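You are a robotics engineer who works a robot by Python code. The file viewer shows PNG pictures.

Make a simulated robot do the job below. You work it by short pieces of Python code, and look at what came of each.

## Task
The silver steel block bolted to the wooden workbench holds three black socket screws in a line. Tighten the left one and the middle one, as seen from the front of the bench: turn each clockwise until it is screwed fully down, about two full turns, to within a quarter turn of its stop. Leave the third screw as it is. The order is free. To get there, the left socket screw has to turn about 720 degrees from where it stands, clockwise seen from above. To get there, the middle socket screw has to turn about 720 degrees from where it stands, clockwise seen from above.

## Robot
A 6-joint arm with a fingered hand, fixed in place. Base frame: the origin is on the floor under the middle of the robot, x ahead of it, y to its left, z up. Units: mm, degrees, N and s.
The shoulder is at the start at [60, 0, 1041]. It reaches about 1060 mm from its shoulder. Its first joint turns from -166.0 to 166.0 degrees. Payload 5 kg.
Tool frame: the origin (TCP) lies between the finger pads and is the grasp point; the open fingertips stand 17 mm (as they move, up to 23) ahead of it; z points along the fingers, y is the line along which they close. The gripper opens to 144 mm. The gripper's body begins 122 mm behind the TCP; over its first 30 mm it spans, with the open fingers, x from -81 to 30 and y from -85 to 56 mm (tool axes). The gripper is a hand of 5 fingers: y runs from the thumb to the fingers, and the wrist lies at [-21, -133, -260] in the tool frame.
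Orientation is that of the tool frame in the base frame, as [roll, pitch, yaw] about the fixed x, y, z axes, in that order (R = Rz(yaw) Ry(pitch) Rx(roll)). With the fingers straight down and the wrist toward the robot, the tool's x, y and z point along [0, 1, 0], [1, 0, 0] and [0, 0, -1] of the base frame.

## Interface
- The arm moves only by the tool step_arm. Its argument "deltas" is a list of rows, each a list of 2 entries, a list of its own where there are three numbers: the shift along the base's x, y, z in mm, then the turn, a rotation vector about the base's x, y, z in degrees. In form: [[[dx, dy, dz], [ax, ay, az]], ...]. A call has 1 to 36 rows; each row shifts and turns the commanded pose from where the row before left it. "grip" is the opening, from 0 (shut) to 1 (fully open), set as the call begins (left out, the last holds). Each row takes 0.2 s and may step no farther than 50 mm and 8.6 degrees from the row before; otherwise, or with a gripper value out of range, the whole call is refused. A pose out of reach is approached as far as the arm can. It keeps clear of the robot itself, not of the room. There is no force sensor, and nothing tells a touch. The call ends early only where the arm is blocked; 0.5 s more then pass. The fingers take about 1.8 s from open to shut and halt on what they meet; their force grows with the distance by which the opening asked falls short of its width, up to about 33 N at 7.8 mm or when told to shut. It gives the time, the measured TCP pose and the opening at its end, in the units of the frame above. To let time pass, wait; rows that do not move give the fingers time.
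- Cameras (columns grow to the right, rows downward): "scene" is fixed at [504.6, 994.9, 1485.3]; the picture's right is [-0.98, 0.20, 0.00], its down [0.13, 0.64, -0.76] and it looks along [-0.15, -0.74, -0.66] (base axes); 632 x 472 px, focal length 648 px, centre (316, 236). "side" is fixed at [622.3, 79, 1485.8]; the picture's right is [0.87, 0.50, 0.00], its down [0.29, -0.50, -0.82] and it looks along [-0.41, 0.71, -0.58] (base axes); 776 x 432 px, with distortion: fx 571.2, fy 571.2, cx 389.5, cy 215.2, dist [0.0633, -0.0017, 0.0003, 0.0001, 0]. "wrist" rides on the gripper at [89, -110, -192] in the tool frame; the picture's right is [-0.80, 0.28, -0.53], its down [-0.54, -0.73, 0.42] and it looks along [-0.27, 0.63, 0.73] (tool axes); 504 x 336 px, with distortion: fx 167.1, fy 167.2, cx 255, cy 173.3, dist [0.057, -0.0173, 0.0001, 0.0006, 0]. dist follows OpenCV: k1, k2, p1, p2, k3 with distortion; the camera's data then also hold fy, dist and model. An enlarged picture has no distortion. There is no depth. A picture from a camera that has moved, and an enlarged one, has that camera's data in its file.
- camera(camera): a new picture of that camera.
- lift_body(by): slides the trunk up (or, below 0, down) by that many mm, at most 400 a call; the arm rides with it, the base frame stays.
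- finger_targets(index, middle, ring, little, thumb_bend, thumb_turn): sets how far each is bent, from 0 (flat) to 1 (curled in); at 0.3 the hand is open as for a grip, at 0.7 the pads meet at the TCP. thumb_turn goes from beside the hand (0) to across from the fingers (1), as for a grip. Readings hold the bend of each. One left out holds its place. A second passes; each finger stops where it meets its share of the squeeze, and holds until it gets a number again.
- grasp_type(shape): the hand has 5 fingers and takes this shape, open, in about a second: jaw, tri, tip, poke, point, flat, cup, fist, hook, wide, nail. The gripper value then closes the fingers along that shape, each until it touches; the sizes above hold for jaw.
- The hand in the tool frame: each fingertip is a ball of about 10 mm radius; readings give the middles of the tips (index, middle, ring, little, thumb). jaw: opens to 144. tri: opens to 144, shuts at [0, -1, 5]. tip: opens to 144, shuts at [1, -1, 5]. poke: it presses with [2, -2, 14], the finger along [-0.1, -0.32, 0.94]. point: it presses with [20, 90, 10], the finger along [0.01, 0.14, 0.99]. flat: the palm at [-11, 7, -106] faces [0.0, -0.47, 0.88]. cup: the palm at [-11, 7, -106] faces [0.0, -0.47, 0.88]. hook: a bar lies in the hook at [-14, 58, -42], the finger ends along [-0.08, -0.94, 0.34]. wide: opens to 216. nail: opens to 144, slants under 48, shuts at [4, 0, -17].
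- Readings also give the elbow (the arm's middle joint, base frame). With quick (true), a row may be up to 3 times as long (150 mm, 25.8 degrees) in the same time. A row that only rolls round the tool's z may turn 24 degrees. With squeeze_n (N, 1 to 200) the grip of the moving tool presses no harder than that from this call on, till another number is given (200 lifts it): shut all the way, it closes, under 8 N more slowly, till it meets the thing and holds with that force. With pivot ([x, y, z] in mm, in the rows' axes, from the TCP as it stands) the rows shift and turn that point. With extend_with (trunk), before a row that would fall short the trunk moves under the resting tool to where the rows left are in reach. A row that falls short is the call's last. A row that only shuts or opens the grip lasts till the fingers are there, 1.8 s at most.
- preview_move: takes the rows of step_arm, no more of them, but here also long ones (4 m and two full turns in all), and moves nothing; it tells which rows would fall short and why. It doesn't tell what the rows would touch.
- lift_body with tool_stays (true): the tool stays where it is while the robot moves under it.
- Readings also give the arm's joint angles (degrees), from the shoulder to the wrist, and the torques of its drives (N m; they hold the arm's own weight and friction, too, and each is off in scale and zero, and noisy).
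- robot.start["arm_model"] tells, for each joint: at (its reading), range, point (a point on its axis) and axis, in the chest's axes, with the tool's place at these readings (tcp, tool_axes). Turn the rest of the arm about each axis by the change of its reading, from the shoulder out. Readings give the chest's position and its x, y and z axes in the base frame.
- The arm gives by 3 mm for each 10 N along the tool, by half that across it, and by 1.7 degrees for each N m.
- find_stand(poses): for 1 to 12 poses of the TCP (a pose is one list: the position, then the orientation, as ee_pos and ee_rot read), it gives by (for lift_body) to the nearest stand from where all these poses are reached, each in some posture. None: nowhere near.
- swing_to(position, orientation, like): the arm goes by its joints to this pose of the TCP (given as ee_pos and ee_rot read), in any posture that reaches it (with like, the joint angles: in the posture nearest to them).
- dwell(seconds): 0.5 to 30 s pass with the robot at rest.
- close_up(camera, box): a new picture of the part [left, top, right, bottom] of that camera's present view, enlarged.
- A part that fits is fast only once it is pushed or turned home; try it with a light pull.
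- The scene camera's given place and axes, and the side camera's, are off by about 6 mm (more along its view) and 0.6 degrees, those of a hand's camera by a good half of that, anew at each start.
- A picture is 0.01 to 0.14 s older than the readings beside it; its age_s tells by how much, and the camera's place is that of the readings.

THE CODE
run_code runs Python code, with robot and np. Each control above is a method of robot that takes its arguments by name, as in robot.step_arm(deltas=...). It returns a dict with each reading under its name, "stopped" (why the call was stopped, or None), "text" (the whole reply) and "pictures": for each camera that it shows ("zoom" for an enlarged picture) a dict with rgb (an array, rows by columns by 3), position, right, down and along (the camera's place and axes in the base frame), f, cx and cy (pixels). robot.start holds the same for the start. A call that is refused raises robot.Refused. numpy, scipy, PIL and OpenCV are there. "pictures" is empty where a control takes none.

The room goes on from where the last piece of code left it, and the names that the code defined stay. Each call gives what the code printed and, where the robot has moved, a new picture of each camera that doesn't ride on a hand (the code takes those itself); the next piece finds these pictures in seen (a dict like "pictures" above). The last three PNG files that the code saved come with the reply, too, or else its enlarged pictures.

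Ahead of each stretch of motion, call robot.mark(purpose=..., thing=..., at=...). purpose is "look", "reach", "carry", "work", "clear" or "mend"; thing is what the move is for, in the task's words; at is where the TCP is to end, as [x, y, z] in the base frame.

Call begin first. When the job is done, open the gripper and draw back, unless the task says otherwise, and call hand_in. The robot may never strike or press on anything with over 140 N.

Request:
begin()

```text
The code runs in /workdir/runs/start0.
t: 0.0
ee_pos: [363.2, 443.9, 1155.4]
ee_rot: [180.0, 0.0, 89.9]
grip_width: 144.0
shape: jaw
bend: [0.3, 0.3, 0.3, 0.3, 0.3, 0.97]
fingertips: [[8.7, 81.5, 4.1], [-16.3, 82.3, 5.7], [-39.4, 83.0, 0.2], [-60.8, 79.6, -26.2], [0.1, -83.1, 2.6]]
joint angles: [-68.1, 0.4, 0.0, 92.0, -61.6, 89.4, 47.3]
joint torques: [1.66, -20.22, -1.93, -16.68, -2.48, -1.9, 0.15]
elbow: [75.5, 38.1, 1394.3]
trunk travel left (down, up): [-450.0, 140.0]
chest position: [0.4, 2.8, 1040.9]
chest axes: [[1.0, 0.0, -0.0002], [0.0, 1.0, -0.0015], [0.0002, 0.0015, 1.0]]
at 0 s; pictures: scene, side
```

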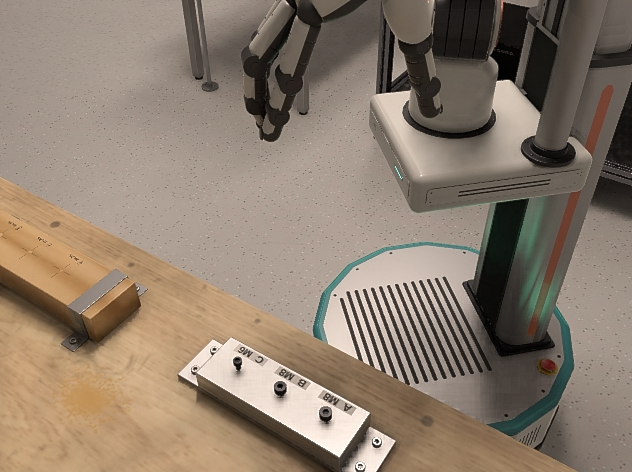

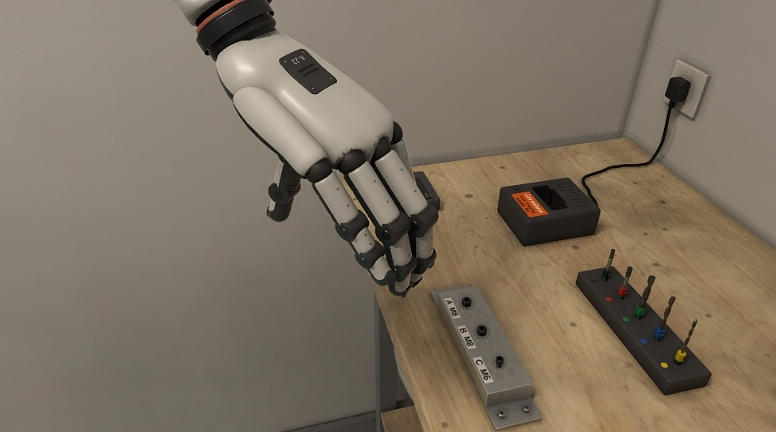

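```python
import numpy as np, json
from PIL import Image
s=robot.start
print(s.keys())
for k,v in s.items():
    if k not in('pictures','text'): print(k,v)
for c,p in s['pictures'].items():
    print(c,{k:(v if k!='rgb' else v.shape) for k,v in p.items()})
r=robot.camera(camera='wrist')
p=r['pictures']['wrist']
print({k:(v if k!='rgb' else v.shape) for k,v in p.items()})
Image.fromarray(p['rgb']).resize((1008,672),Image.LANCZOS).save('w.png')
for c in('scene','side'):
    im=Image.fromarray(s['pictures'][c]['rgb']); im.resize((im.width*2,im.height*2),Image.LANCZOS).save(c+'.png')
```

```text
dict_keys(['stopped', 'text', 't', 'ee_pos', 'ee_rot', 'grip_width', 'shape', 'bend', 'fingertips', 'joint angles', 'joint torques', 'elbow', 'trunk travel left (down, up)', 'chest position', 'chest axes', 'pictures', 'arm_model'])
stopped None
t 0.0
ee_pos [363.2, 443.9, 1155.4]
ee_rot [180.0, 0.0, 89.9]
grip_width 144.0
shape jaw
bend [0.3, 0.3, 0.3, 0.3, 0.3, 0.97]
fingertips [[8.7, 81.5, 4.1], [-16.3, 82.3, 5.7], [-39.4, 83.0, 0.2], [-60.8, 79.6, -26.2], [0.1, -83.1, 2.6]]
joint angles [-68.1, 0.4, 0.0, 92.0, -61.6, 89.4, 47.3]
joint torques [1.66, -20.22, -1.93, -16.68, -2.48, -1.9, 0.15]
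elbow [75.5, 38.1, 1394.3]
trunk travel left (down, up) [-450.0, 140.0]
chest position [0.4, 2.8, 1040.9]
chest axes [[1.0, 0.0, -0.0002], [0.0, 1.0, -0.0015], [0.0002, 0.0015, 1.0]]
arm_model {'at': [-68.09, 0.44, 0.0, 91.97, -61.57, 89.36, 47.33], 'range': [[-164.0, 164.0], [-84.0, 118.0], [0.0, 0.0], [2.0, 147.0], [-164.0, 164.0], [-164.0, 164.0], [-172.0, 172.0]], 'point': [[59.9, -1.3, -171.4], [59.8, -1.5, 0.3], [60.1, -0.9, 106.4], [75.4, 36.8, 353.7], [125.0, 160.0, 387.5], [228.9, 418.6, 376.2], [271.0, 418.8, 320.2]], 'axis': [[0.0002, 0.0015, -1.0], [-0.9278, 0.3731, 0.0004], [0.0, 0.0, 0.0], [-0.9278, 0.3731, 0.0004], [0.3728, 0.927, -0.0406], [-0.2079, 0.5889, -0.781], [0.6014, 0.0021, -0.799]], 'slides': [False, False, False, False, False, False, False], 'tcp': [362.1, 440.6, 115.9], 'tool_axes': [[-0.0001, 1.0, 0.0025], [1.0, 0.0001, -0.0005], [-0.0005, 0.0025, -1.0]]}
scene {'position': array([ 504.6,  994.9, 1485.3]), 'right': array([-0.98 ,  0.199,  0.   ]), 'down': array([ 0.1305,  0.6426, -0.755 ]), 'along': array([-0.1502, -0.7399, -0.6558]), 'f': 648.4, 'cx': 316.0, 'cy': 236.0, 'age_s': 0.044, 'rgb': (472, 632, 3)}
wrist {'position': array([ 252.4,  531.9, 1346.9]), 'right': array([ 0.2843, -0.7957,  0.5349]), 'down': array([-0.7267, -0.5428, -0.4212]), 'along': array([ 0.6254, -0.269 , -0.7325]), 'f': 167.1, 'cx': 255.0, 'cy': 173.3, 'fy': 167.2, 'dist': array([ 0.057 , -0.0173,  0.0001,  0.0006,  0.    ]), 'model': 'radial', 'age_s': 0.026, 'rgb': (336, 504, 3)}
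side {'position': array([ 622.3,   79. , 1485.8]), 'right': array([0.8663, 0.4996, 0.    ]), 'down': array([ 0.2881, -0.4996, -0.817 ]), 'along': array([-0.4081,  0.7077, -0.5767]), 'f': 571.2, 'cx': 389.5, 'cy': 215.2, 'fy': 571.2, 'dist': array([ 0.0633, -0.0017,  0.0003,  0.0001,  0.    ]), 'model': 'radial', 'age_s': 0.047, 'rgb': (432, 776, 3)}
{'position': array([ 252.4,  531.9, 1346.9]), 'right': array([ 0.2843, -0.7957,  0.5349]), 'down': array([-0.7267, -0.5428, -0.4212]), 'along': array([ 0.6254, -0.269 , -0.7325]), 'f': 167.1, 'cx': 255.0, 'cy': 173.3, 'fy': 167.2, 'dist': array([ 0.057 , -0.0173,  0.0001,  0.0006,  0.    ]), 'model': 'radial', 'age_s': 0.026, 'rgb': (336, 504, 3)}
at 0 s; pictures: w.png, scene.png, side.png
```

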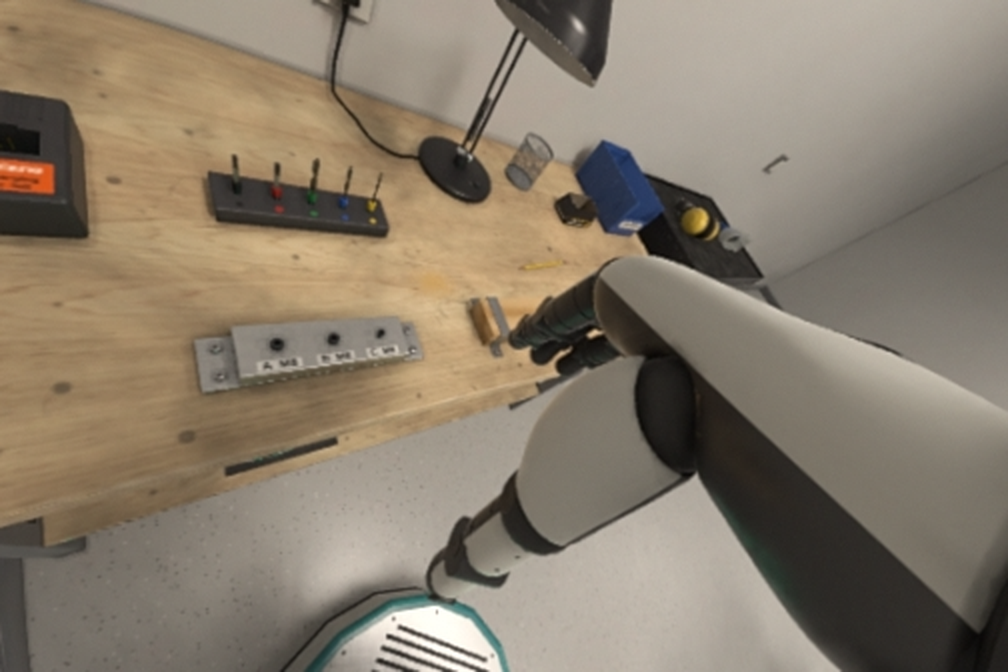

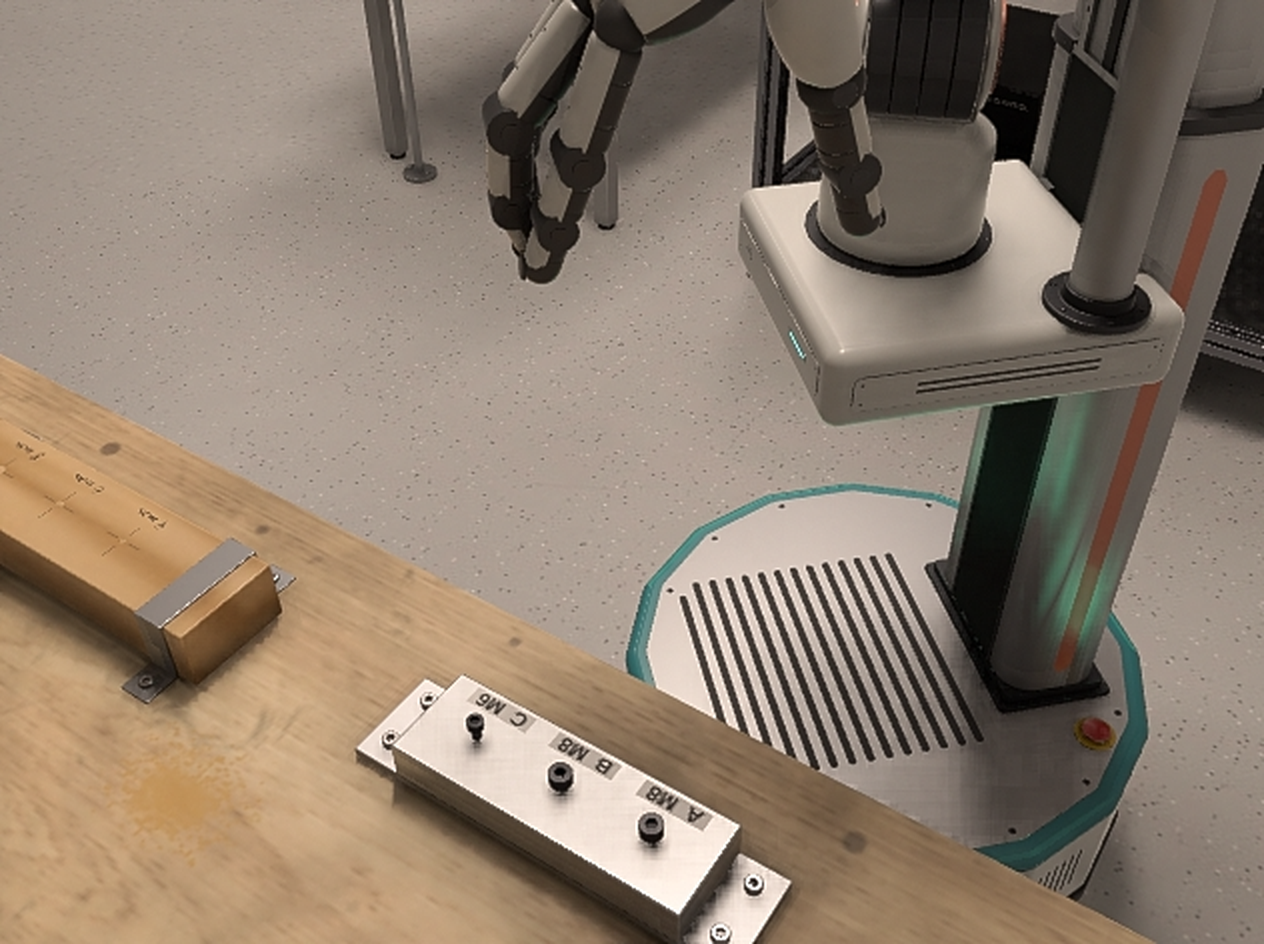

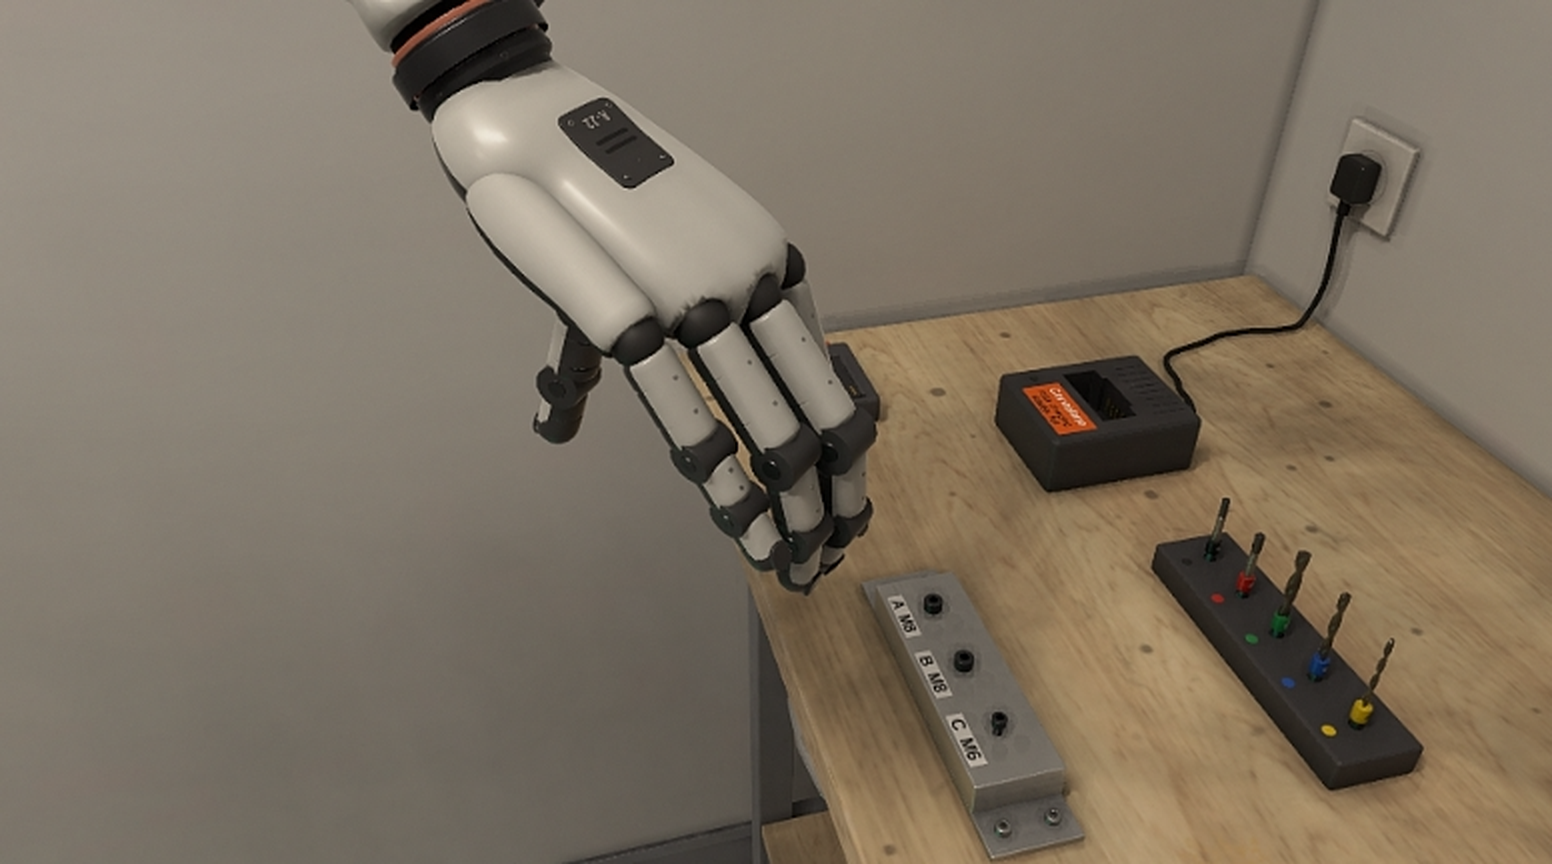

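```python
def zoom(cam,box,name=None):
    r=robot.close_up(camera=cam,box=box)
    p=r['pictures']['zoom']
    if name: Image.fromarray(p['rgb']).save(name)
    return p
z1=zoom('scene',[220,335,350,435],'z1.png')
z2=zoom('side',[420,280,550,390],'z2.png')
z3=zoom('wrist',[90,130,230,230],'z3.png')
for p in (z1,z2,z3): print({k:(v if k!='rgb' else v.shape) for k,v in p.items()})
```

```text
{'position': array([ 504.6,  994.9, 1485.3]), 'right': array([-0.98 ,  0.199,  0.   ]), 'down': array([ 0.1305,  0.6426, -0.755 ]), 'along': array([-0.1502, -0.7399, -0.6558]), 'f': 3060.5, 'cx': 462.3, 'cy': -467.3, 'age_s': 0.044, 'rgb': (472, 632, 3)}
{'position': array([ 622.3,   79. , 1485.8]), 'right': array([0.8663, 0.4996, 0.    ]), 'down': array([ 0.2881, -0.4996, -0.817 ]), 'along': array([-0.4081,  0.7077, -0.5767]), 'f': 2279.0, 'cx': 9.2, 'cy': -257.0, 'age_s': 0.047, 'rgb': (436, 776, 3)}
{'position': array([ 252.4,  531.9, 1346.9]), 'right': array([ 0.2843, -0.7957,  0.5349]), 'down': array([-0.7267, -0.5428, -0.4212]), 'along': array([ 0.6254, -0.269 , -0.7325]), 'f': 558.1, 'cx': 559.3, 'cy': 143.8, 'age_s': 0.026, 'rgb': (332, 504, 3)}
at 0 s; pictures: z1.png, z2.png, z3.png
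```

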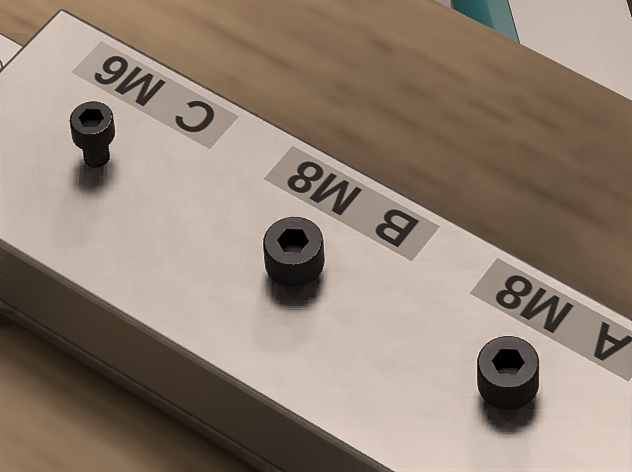

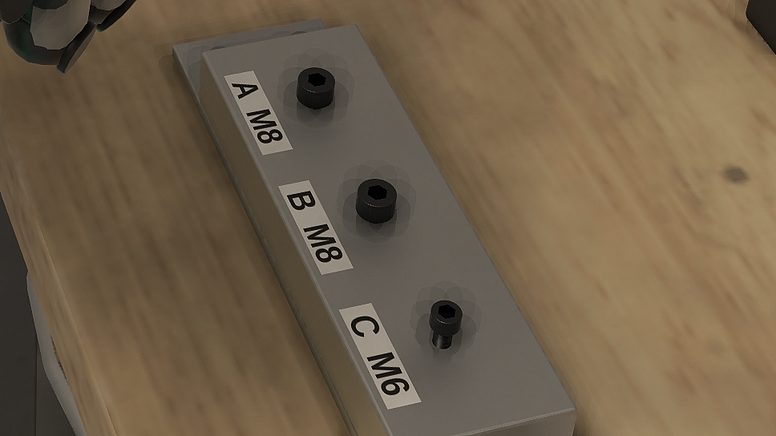

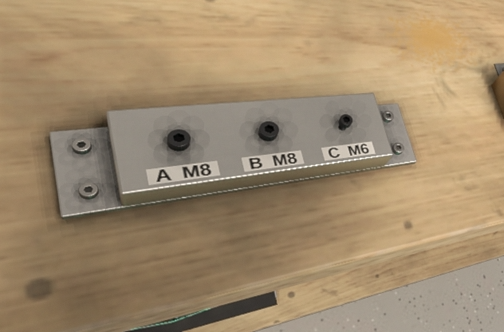

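```python
a=zoom('wrist',[240,50,400,160],'z1.png')
b=zoom('side',[380,140,480,230],'z2.png')
c=zoom('side',[560,230,730,400],'z3.png')
```

```text
at 0 s; pictures: z1.png, z2.png, z3.png
```

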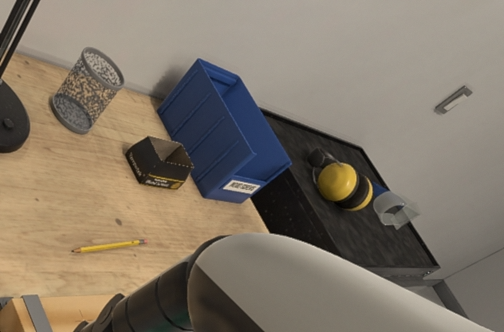

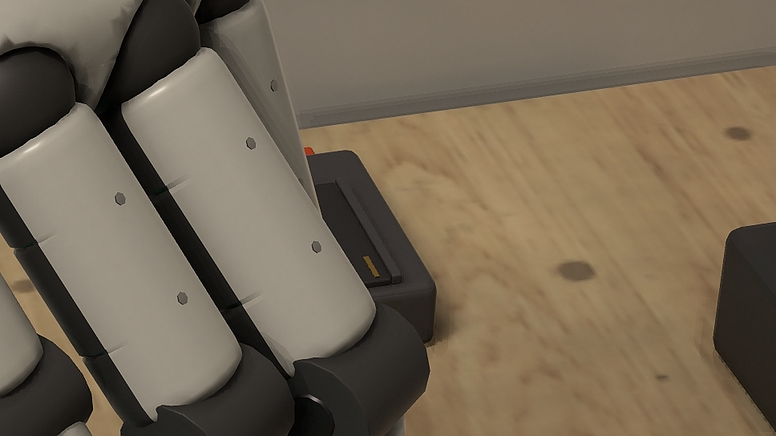

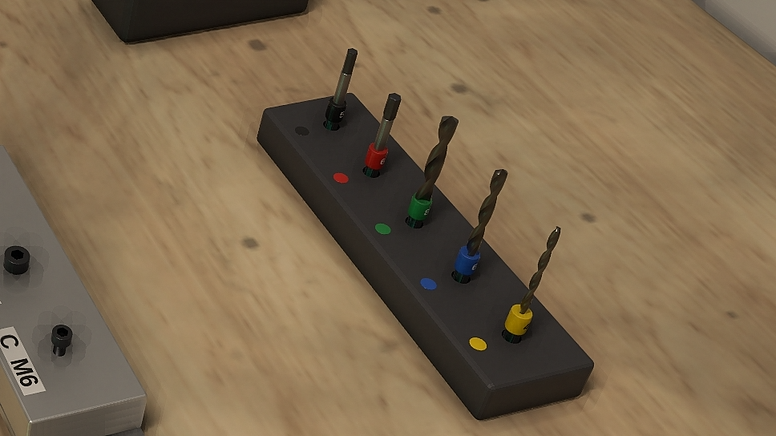

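```python
import cv2
from scipy.spatial.transform import Rotation as Rot
from scipy.optimize import least_squares
def ray(p,u,v):
    if 'dist' in p and p.get('dist') is not None:
        K=np.array([[p['f'],0,p['cx']],[0,p.get('fy',p['f']),p['cy']],[0,0,1]])
        x,y=cv2.undistortPoints(np.array([[[u,v]]],float),K,np.array(p['dist']))[0,0]
    else:
        x,y=(u-p['cx'])/p['f'],(v-p['cy'])/p['f']
    d=p['right']*x+p['down']*y+p['along']
    return np.array(p['position'],float),d/np.linalg.norm(d)
def proj(p,X):
    X=np.atleast_2d(X)-p['position']
    x,y,z=X@p['right'],X@p['down'],X@p['along']
    x,y=x/z,y/z
    if 'dist' in p and p.get('dist') is not None:
        k1,k2,p1,p2,k3=p['dist'];r2=x*x+y*y;c=1+k1*r2+k2*r2**2+k3*r2**3
        x,y=x*c+2*p1*x*y+p2*(r2+2*x*x),y*c+p1*(r2+2*y*y)+2*p2*x*y
    return np.stack([p['cx']+p['f']*x,p['cy']+p.get('fy',p['f'])*y],1)
def tri(rays):
    A=np.zeros((3,3));b=np.zeros(3)
    for o,d in rays:
        M=np.eye(3)-np.outer(d,d);A+=M;b+=M@o
    X=np.linalg.solve(A,b)
    return X,[round(float(np.linalg.norm(np.cross(X-o,d))),1) for o,d in rays]
obs={'A':[(508.5,360),(316.5,79.5),(178,137)],'B':[(293.5,240),(377.5,192),(269,129)],'C':[(92,117),(446.5,311),(346,119)]}
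for k,o in obs.items():
    rs=[ray(p,*uv) for p,uv in zip((z1,z2,z3),o)]
    print(k,tri(rs),tri(rs[:2]),tri([rs[0],rs[2]]),tri(rs[1:]))
def big(p,name,k=2,gain=1.0,gamma=1.0):
    a=(255*np.clip((p['rgb']/255.)**gamma*gain,0,1)).astype(np.uint8)
    im=Image.fromarray(a); im.resize((im.width*k,im.height*k),Image.BICUBIC).save(name)
sA0=zoom('scene',[262,362,362,437]); big(sA0,'z1.png',2,gamma=0.6)
sS0=zoom('side',[425,285,545,350]); big(sS0,'z2.png',2,gamma=0.6)
h0=zoom('scene',[230,20,460,160]); big(h0,'z3.png',2,gamma=0.7)
```

```text
A (array([421.81291918, 636.27388492, 932.83298252]), [2.7, 3.0, 3.4]) (array([423.37382278, 634.26524691, 933.88122159]), [2.0, 2.0]) (array([419.91630612, 636.60955909, 936.03454126]), [2.3, 2.3]) (array([422.36153172, 640.72576434, 926.39631879]), [0.8, 0.8])
B (array([461.07716578, 596.61409886, 932.51183999]), [2.3, 2.6, 2.9]) (array([462.45259699, 595.28602165, 933.91894618]), [1.7, 1.7]) (array([459.29209391, 596.7054211 , 934.40870349]), [2.0, 2.0]) (array([461.77346534, 599.59624397, 927.82404752]), [1.3, 1.3])
C (array([500.34279244, 557.2013602 , 936.20807733]), [2.0, 2.2, 2.4]) (array([501.39010123, 556.06490894, 937.5360038 ]), [1.4, 1.4]) (array([498.72977732, 557.43745851, 937.78699808]), [1.7, 1.7]) (array([501.12735695, 559.35735435, 932.53844707]), [1.1, 1.1])
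at 0 s; pictures: z1.png, z2.png, z3.png
```

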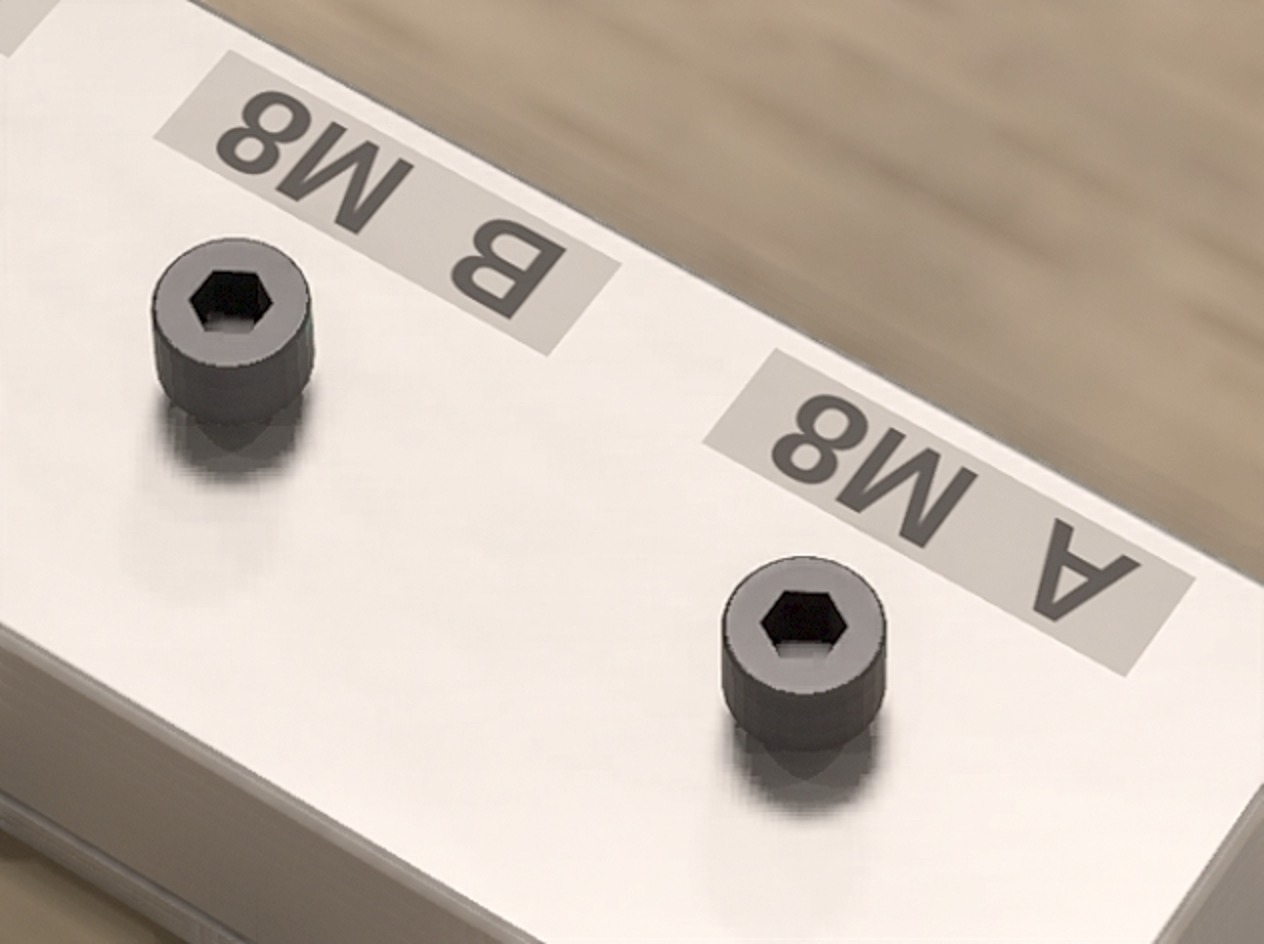

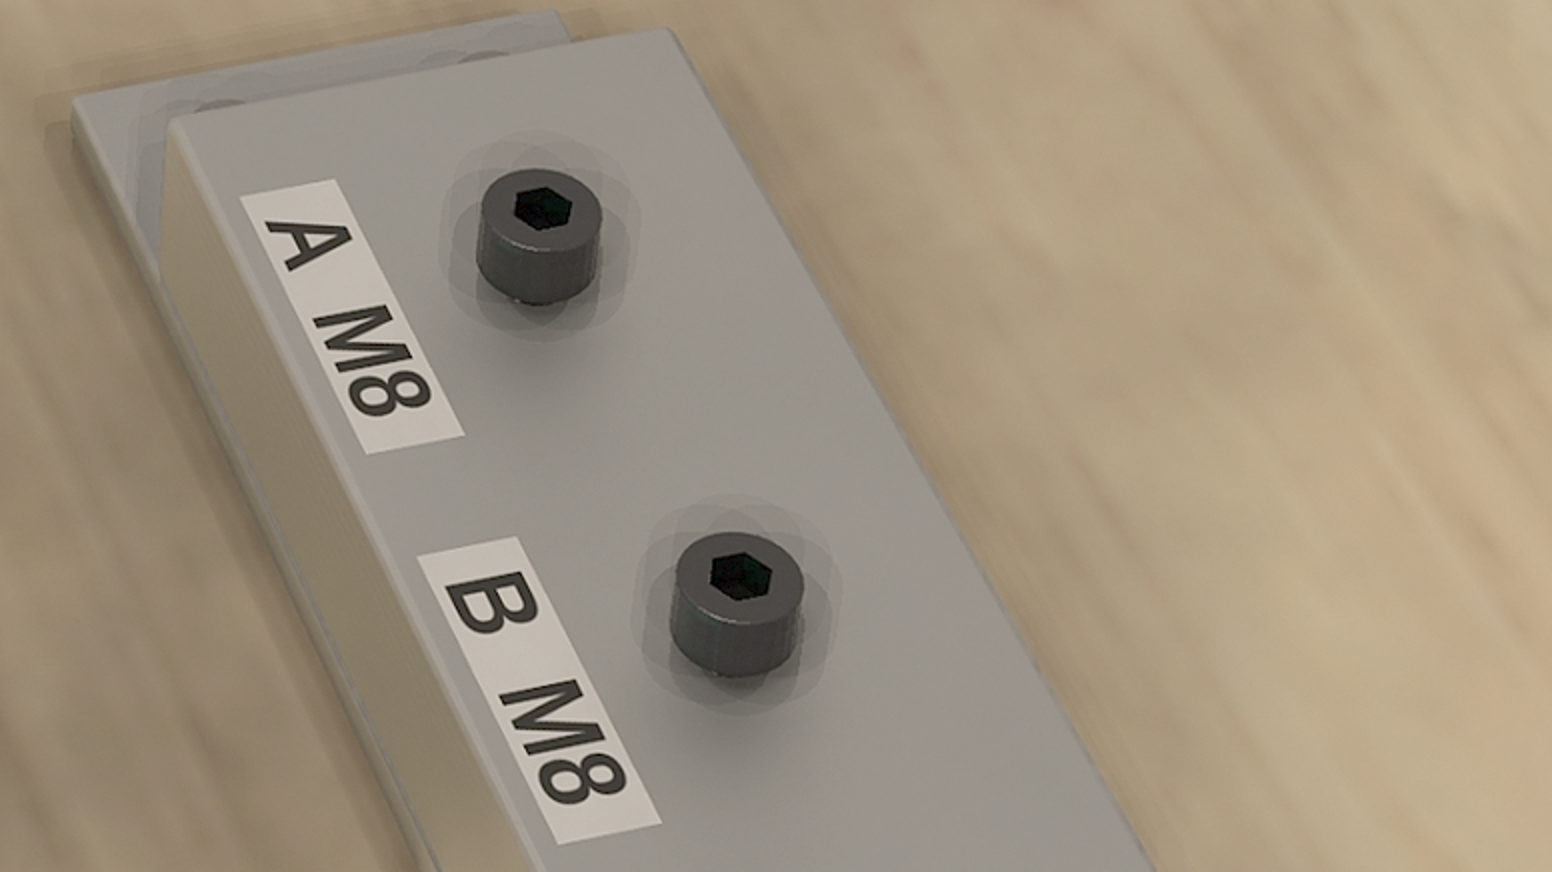

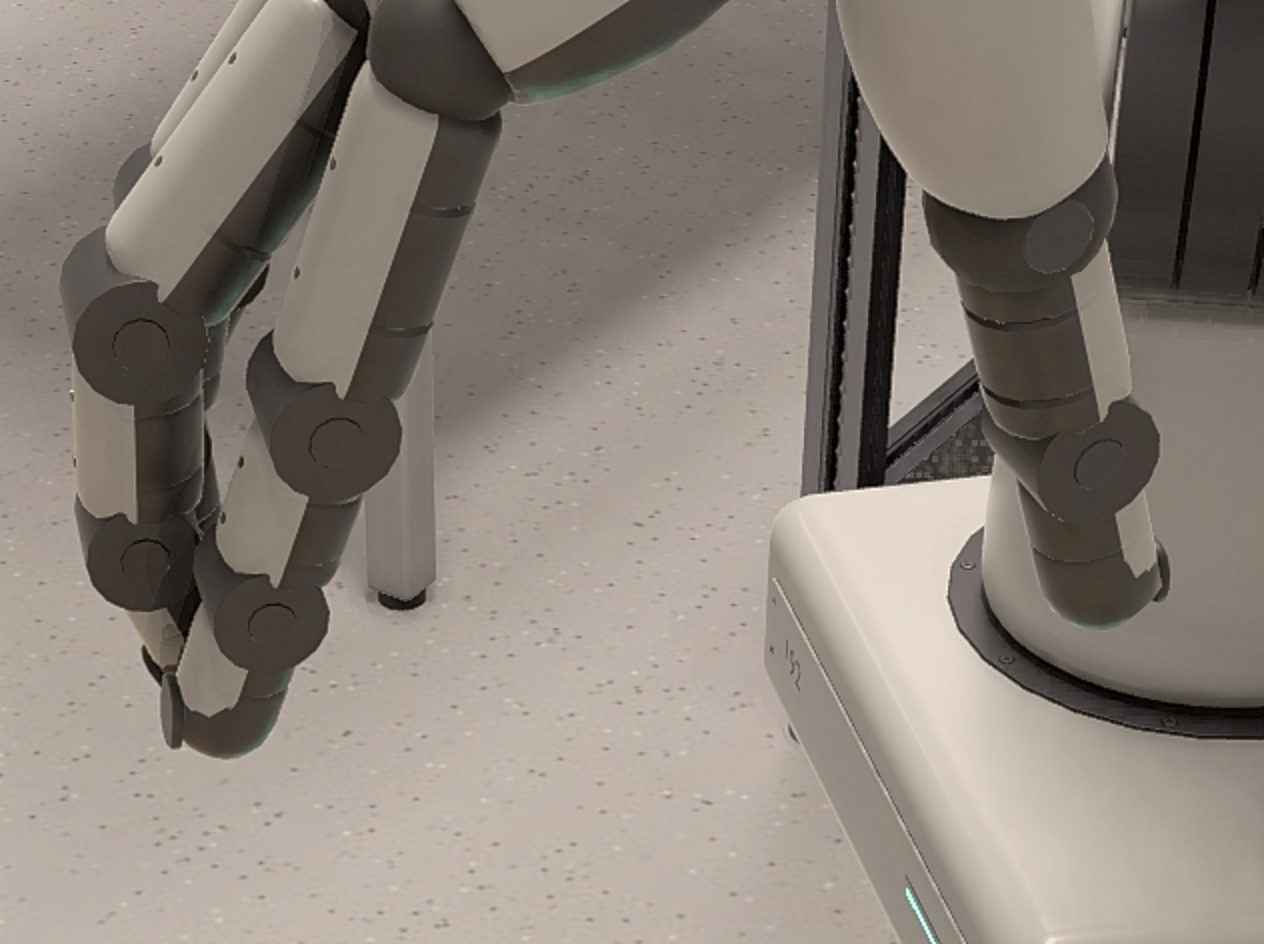

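```python
am=s['arm_model']
q0=np.array(am['at']);PT=np.array(am['point']);AX=np.array(am['axis']);RG=np.array(am['range'])
T0=np.array(am['tcp']);R0=np.array(am['tool_axes']).T
chest=np.array(s['chest position']);CA=np.array(s['chest axes']).T
def fk(q,dz=0,pts=False):
    R=np.eye(3);t=np.zeros(3);P=[]
    for i in range(7):
        P.append(R@PT[i]+t)
        if i==2: continue
        Ri=Rot.from_rotvec(AX[i]/np.linalg.norm(AX[i])*np.radians(q[i]-q0[i])).as_matrix()
        t=t+R@(PT[i]-Ri@PT[i]);R=R@Ri
    c=chest+[0,0,dz]
    out=(CA@(R@T0+t)+c,CA@R@R0)
    return out+(np.array(P)@CA.T+c,) if pts else out
def Ryaw(y): return Rot.from_euler('xyz',[180,0,y],degrees=True).as_matrix()
def ik(p,R,qi,dz=0):
    idx=[0,1,3,4,5,6]
    def f(x):
        q=np.zeros(7);q[idx]=x
        pp,RR=fk(q,dz)
        return np.r_[pp-p,200*Rot.from_matrix(RR@R.T).as_rotvec()]
    r=least_squares(f,np.array(qi)[idx],method='lm')
    q=np.zeros(7);q[idx]=r.x
    return q,np.linalg.norm(r.fun)
print(fk(q0)[0])
A=np.array([422,636,933.]);B=np.array([461,597,932.5])
for nm,P in(('A',A),('B',B)):
  for dz in (0,):
    print(nm,dz)
    qs,_=ik(P+[0,0,5],Ryaw(90),q0,dz)
    res={}
    for sg in(1,-1):
        q=qs.copy()
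        for y in range(90,90+sg*300,sg*10):
            q,e=ik(P+[0,0,5],Ryaw(y),q,dz)
            res[y]=(q.copy(),e)
    for y in sorted(res):
        if y%20==10:
            q,e=res[y];ok=all((q>=RG[:,0]-1e-6)&(q<=RG[:,1]+1e-6))
            print(y,q.round(0),round(e,1),ok)
```

```text
[ 362.52318  443.57385 1156.06668]
A 0
-190 [ -54.   32.    0.   80. -143.  318.  148.] 0.0 False
-170 [ -51.   38.    0.   71. -128.  301.  129.] 0.0 False
-150 [ -50.   47.    0.   56. -120.  280.  121.] 0.0 False
-130 [ -50.   61.    0.   32. -109.  253.  122.] 0.0 False
-110 [-51.  72.   0.  12. -98. 232. 123.] 18.9 False
-90 [-52.  71.   0.  12. -95. 222. 113.] 41.5 False
-70 [-55.  71.   0.  12. -95. 212. 103.] 58.7 False
-50 [-58.  71.   0.  12. -97. 201.  92.] 68.3 False
-30 [-62.  71.   0.  12. -78. 168. 103.] 68.9 False
-10 [-65.  71.   0.  12. -91. 168.  81.] 60.4 False
10 [-68.  71.   0.  12. -94. 159.  69.] 44.0 True
30 [-70.  72.   0.  12. -93. 149.  60.] 21.9 True
50 [-71.  64.   0.  26. -81. 128.  61.] 0.0 True
70 [-71.  48.   0.  54. -67.  97.  69.] 0.0 True
90 [-70.  39.   0.  69. -60.  74.  65.] 0.0 True
110 [-67.  33.   0.  79. -51.  55.  53.] 0.0 True
130 [-63.  29.   0.  85. -35.  39.  30.] 0.0 True
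150 [-58.  29.   0.  85.  -6.  33. -12.] 0.0 True
170 [-54.  32.   0.  80.  15.  42. -54.] 0.0 True
190 [-51.  38.   0.  71.  20.  59. -83.] 0.0 True
210 [ -50.   47.    0.   56.   15.   80. -105.] 0.0 True
230 [ -50.   61.    0.   32.    3.  107. -126.] 0.0 True
250 [ -51.   72.    0.   12.  -10.  128. -148.] 18.9 True
270 [ -52.   71.    0.   12.  -20.  138. -172.] 41.5 False
290 [ -55.   71.    0.   12.  -36.  148. -198.] 58.7 False
310 [ -58.   71.    0.   12.  -56.  159. -228.] 68.3 False
330 [ -62.   71.    0.   12.  -78.  168. -257.] 68.9 False
350 [ -65.   71.    0.   12.  -91.  168. -279.] 60.4 False
370 [ -68.   71.    0.   12. -134.  201. -331.] 44.0 False
B 0
-190 [-49.  31.   0.  82.  19.  44. 298.] 0.0 False
-170 [-46.  37.   0.  72.  21.  62. 271.] 0.0 False
-150 [-45.  46.   0.  57.  14.  83. 250.] 0.0 False
-130 [-46.  60.   0.  34.   2. 109. 229.] 0.0 False
-110 [-47.  72.   0.  12. -13. 133. 205.] 16.8 False
-90 [-49.  71.   0.  12. -26. 143. 180.] 38.3 False
-70 [-51.  71.   0.  12. -44. 155. 152.] 54.0 True
-50 [-55.  71.   0.  12. -90. 191.  97.] 61.8 False
-30 [-58.  70.   0.  13. -92. 180.  87.] 60.4 False
-10 [ -62.   71.    0.   12. -105.  180.   66.] 50.1 False
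10 [-64.  72.   0.  12. -99. 163.  62.] 32.4 True
30 [-66.  72.   0.  12. -95. 151.  54.] 9.6 True
50 [-67.  55.   0.  43. -73. 115.  70.] 0.0 True
70 [-67.  43.   0.  62. -65.  90.  70.] 0.0 True
90 [-65.  35.   0.  76. -59.  69.  64.] 0.0 True
110 [-62.  30.   0.  84. -49.  50.  51.] 0.0 True
130 [-58.  27.   0.  88. -30.  36.  23.] 0.0 True
150 [-53.  28.   0.  87.   0.  33. -22.] 0.0 True
170 [-49.  31.   0.  82.  19.  44. -62.] 0.0 True
190 [-46.  37.   0.  72.  21.  62. -89.] 0.0 True
210 [ -45.   46.    0.   57.   14.   83. -110.] 0.0 True
230 [ -46.   60.    0.   34.    2.  109. -131.] 0.0 True
250 [ -47.   72.    0.   12.  -13.  133. -155.] 16.8 True
270 [ -49.   71.    0.   12.  -26.  143. -180.] 38.3 False
290 [ -51.   71.    0.   12.  -44.  155. -208.] 54.0 False
310 [ -55.   71.    0.   12.  -68.  169. -241.] 61.8 False
330 [ -58.   70.    0.   13.  -92.  180. -273.] 60.4 False
350 [  -62.    71.     0.    12.  2055. -1980.  1866.] 50.1 False
370 [  -64.    72.     0.    12.  2028. -1963.  1829.] 32.4 False
at 0 s; pictures: none, as the robot has not moved
```

```python
for nm,P in(('A',A),('B',B)):
  for dz in (0,70,130):
    qs,_=ik(P+[0,0,5],Ryaw(90),q0,dz)
    out=[]
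    for sg in(1,-1):
        q=qs.copy()
        for y in range(90,90+sg*300,sg*2):
            q,e=ik(P+[0,0,5],Ryaw(y),q,dz)
            if e>0.1 or q[3]<25: out.append(y);break
    print(nm,dz,out)
pw=s['pictures']['wrist']
def onz(p,u,v,z):
    o,d=ray(p,u,v);return o+d*(z-o[2])/d[2]
for nm,(u,v) in dict(lampbase=(227,85),rackL=(108,105),rackR=(193,113),board=(245,165),charger=(43,118)).items():
    print(nm,onz(pw,u,v,890).round())
for z in (1150,1200,1250,1300): print('lamphead',z,onz(pw,285,30,z).round(),ray(pw,285,30)[1].round(2))
rows=[[[59,192,-205],[0,0,0]],[[0,0,0],[0,0,70]],[[0,0,0],[0,0,70]],[[0,0,-12],[0,0,0]]]+[[[0,0,0],[0,0,-20]]]*9+[[[0,0,0],[0,0,-5]]]*3
print(robot.preview_move(deltas=rows)['text'])
```

```text
A 0 [234, 48]
A 70 [238, 44]
A 130 [240, 42]
B 0 [236, 38]
B 70 [240, 34]
B 130 [242, 32]
lampbase [979. 642. 890.]
rackL [552. 810. 890.]
rackR [710. 659. 890.]
board [648. 412. 890.]
charger [439. 850. 890.]
lamphead 1150 [1121.  562. 1150.] [ 0.97  0.03 -0.22]
lamphead 1200 [ 900.  554. 1200.] [ 0.97  0.03 -0.22]
lamphead 1250 [ 680.  547. 1250.] [ 0.97  0.03 -0.22]
lamphead 1300 [ 459.  539. 1300.] [ 0.97  0.03 -0.22]
would fall short: row 15, 16 (row 15: the arm is stretched; short by 2.0 mm and 6.0 degrees; no clear posture reaches the last pose from here; it does with the tool turned by [30.0, -5.0, 0.0] degrees about the base axes; with extend_with the robot looks for a place from which the rows are in reach)
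fingertips at the last pose, as now bent (base frame): [[475.0, 574.0, 934.0], [455.0, 558.0, 933.0], [437.0, 544.0, 939.0], [417.0, 534.0, 965.0], [374.0, 703.0, 936.0]]
at 0 s; pictures: scene, side
```

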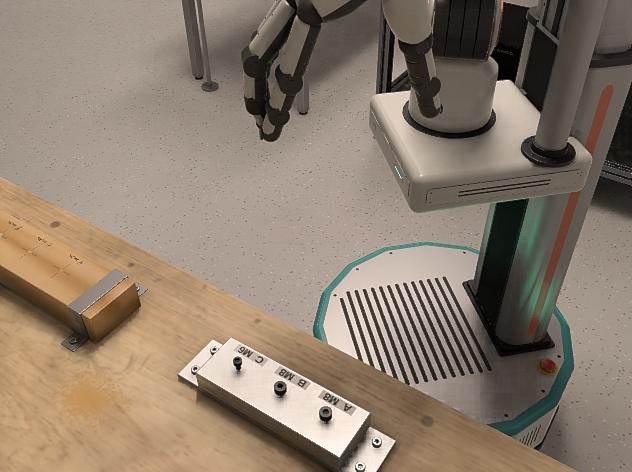

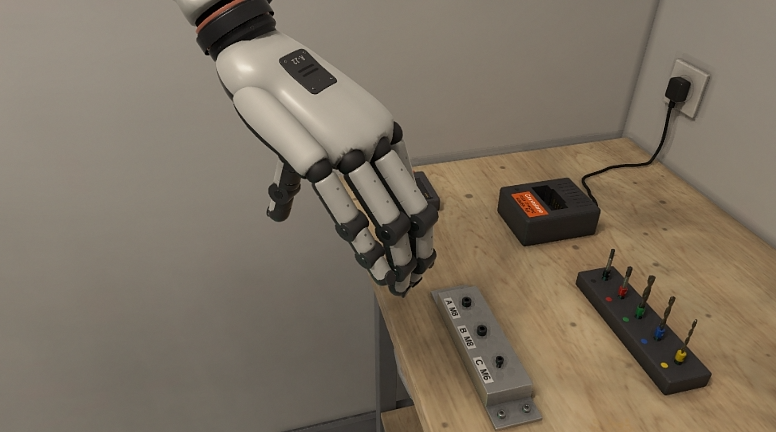

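```python
log=[]
def show(r):
    print({k:r[k] for k in('t','stopped','ee_pos','ee_rot','grip_width','bend','fingertips','joint angles','joint torques','chest position')})
    log.append(r)
def Rof(r): return Rot.from_euler('xyz',r['ee_rot'],degrees=True).as_matrix()
def tips(r): return np.array(r['ee_pos'])+np.array(r['fingertips'])@Rof(r).T
cmd={'p':np.array(s['ee_pos']),'yaw':90.0}
robot.mark(purpose='reach',thing='left socket screw',at=[422,636,938])
r=robot.grasp_type(shape='tip');show(r)
def ease(n):
    t=np.linspace(0,1,n+1);e=0.5*t+0.5*(3*t**2-2*t**3);return np.diff(e)
def go(p,yaw,n,**kw):
    dp=np.array(p,float)-cmd['p'];dy=yaw-cmd['yaw']
    rows=[[list(map(float,dp*w)),[0,0,float(dy*w)]] for w in ease(n)]
    r=robot.step_arm(deltas=rows,**kw)
    cmd['p']=np.array(p,float);cmd['yaw']=yaw
    show(r);return r
views=[]
def snap(r):
    v={'r':r}
    for c in('scene','side','wrist'): v[c]=robot.camera(camera=c)['pictures'][c]
    views.append(v);return v
r=go([418,622,1020],130,8,grip=0.22)
v=snap(r)
big(v['wrist'],'w.png',2)
```

```text
{'t': 0.9, 'stopped': None, 'ee_pos': [363.0, 444.1, 1155.9], 'ee_rot': [180.0, 0.1, 89.8], 'grip_width': 140.1, 'bend': [0.32, 0.9, 0.94, 0.93, 0.31, 0.97], 'fingertips': [[0.1, 75.5, 6.0], [-13.2, -4.8, -61.2], [-36.1, -10.3, -75.6], [-52.0, -12.7, -79.8], [0.1, -83.1, 2.6]], 'joint angles': [-68.1, 0.6, 0.0, 91.8, -61.7, 89.6, 47.2], 'joint torques': [2.45, -19.53, -2.15, -16.22, -2.23, -1.9, 0.28], 'chest position': [0.3, 2.8, 1040.9]}
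{'t': 3.6, 'stopped': None, 'ee_pos': [416.6, 621.6, 1021.6], 'ee_rot': [-179.9, 0.0, 129.7], 'grip_width': 32.1, 'bend': [0.61, 0.93, 0.95, 0.96, 0.61, 1.0], 'fingertips': [[-0.1, 24.7, 6.2], [-12.0, -5.3, -66.8], [-35.3, -8.9, -79.3], [-50.8, -12.2, -88.3], [-0.4, -26.4, 4.2]], 'joint angles': [-62.7, 23.4, 0.0, 81.5, -33.2, 49.1, 21.3], 'joint torques': [2.77, -30.69, -2.27, -17.45, -0.95, -2.42, 0.14], 'chest position': [0.7, 3.3, 1040.9]}
at 4 s; pictures: scene, side, w.png
```

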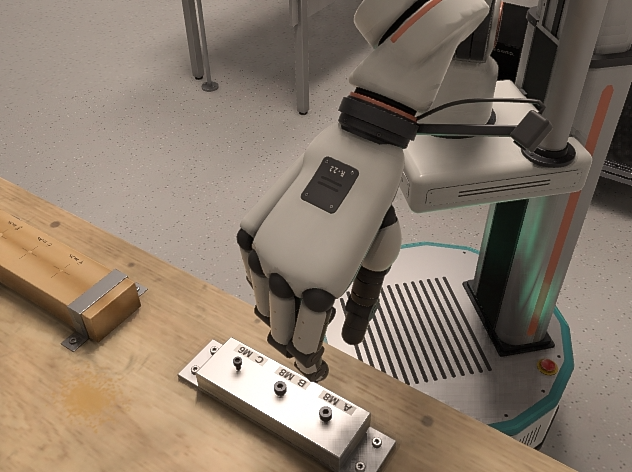

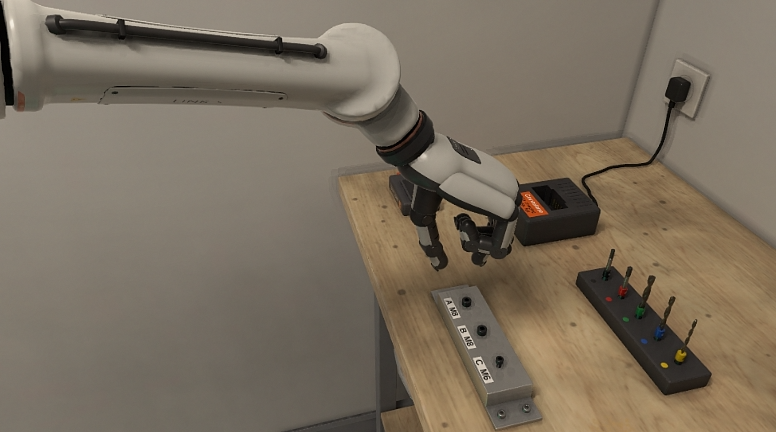

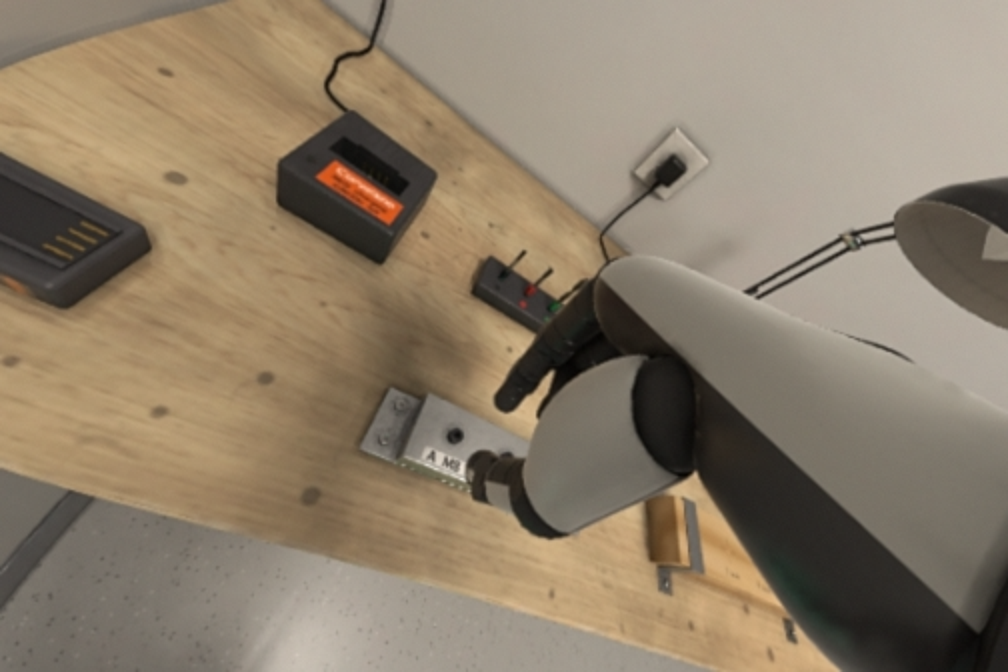

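```python
print('lamp',tri([ray(pw,280,22),ray(v['wrist'],490,125)]))
def zoomat(cam,X,half,base=None):
    base=base or s['pictures'][cam]
    c=proj(base,X)[0];h,w=base['rgb'].shape[:2]
    hw=half;hh=half*h/w
    return zoom(cam,[int(round(c[0]-hw)),int(round(c[1]-hh)),int(round(c[0]+hw)),int(round(c[1]+hh))])
def draw(p,name,balls=(),pts=(),k=2,gamma=0.6,rad=10):
    a=(255*(p['rgb']/255.)**gamma).astype(np.uint8)
    a=cv2.resize(a,None,fx=k,fy=k,interpolation=cv2.INTER_CUBIC)
    for X in balls:
        u=(proj(p,X)[0]+.5)*k-.5;rr=rad*p['f']/np.dot(X-p['position'],p['along'])*k
        cv2.circle(a,(int(u[0]),int(u[1])),int(rr),(0,255,0),1);cv2.circle(a,(int(u[0]),int(u[1])),2,(0,255,0),-1)
    for X in pts:
        u=(proj(p,X)[0]+.5)*k-.5;cv2.drawMarker(a,(int(u[0]),int(u[1])),(255,0,0),cv2.MARKER_CROSS,12,1)
    Image.fromarray(a).save(name)
T=tips(r);print(T)
mid=(T[0]+T[4])/2
v['zs']=zoomat('scene',mid-[0,0,30],75);draw(v['zs'],'z1.png',[T[0],T[4]],[A,B])
v['zd']=zoomat('side',mid-[0,0,30],75);draw(v['zd'],'z2.png',[T[0],T[4]],[A,B])
v['zw']=zoomat('wrist',mid-[0,0,40],55,v['wrist']);draw(v['zw'],'z3.png',[T[0],T[4]],[A,B])
```

```text
lamp (array([ 760.76230832,  573.21838089, 1238.18317854]), [6.5, 6.5])
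[[ 435.65969115  637.29368898 1015.35689983]
 [ 420.27710508  609.05621368 1088.4091485 ]
 [ 432.40734674  588.84357916 1100.91541264]
 [ 439.78131894  574.8199892  1109.92115852]
 [ 396.53774982  604.42411307 1017.44608307]]
at 4 s; pictures: z1.png, z2.png, z3.png
```

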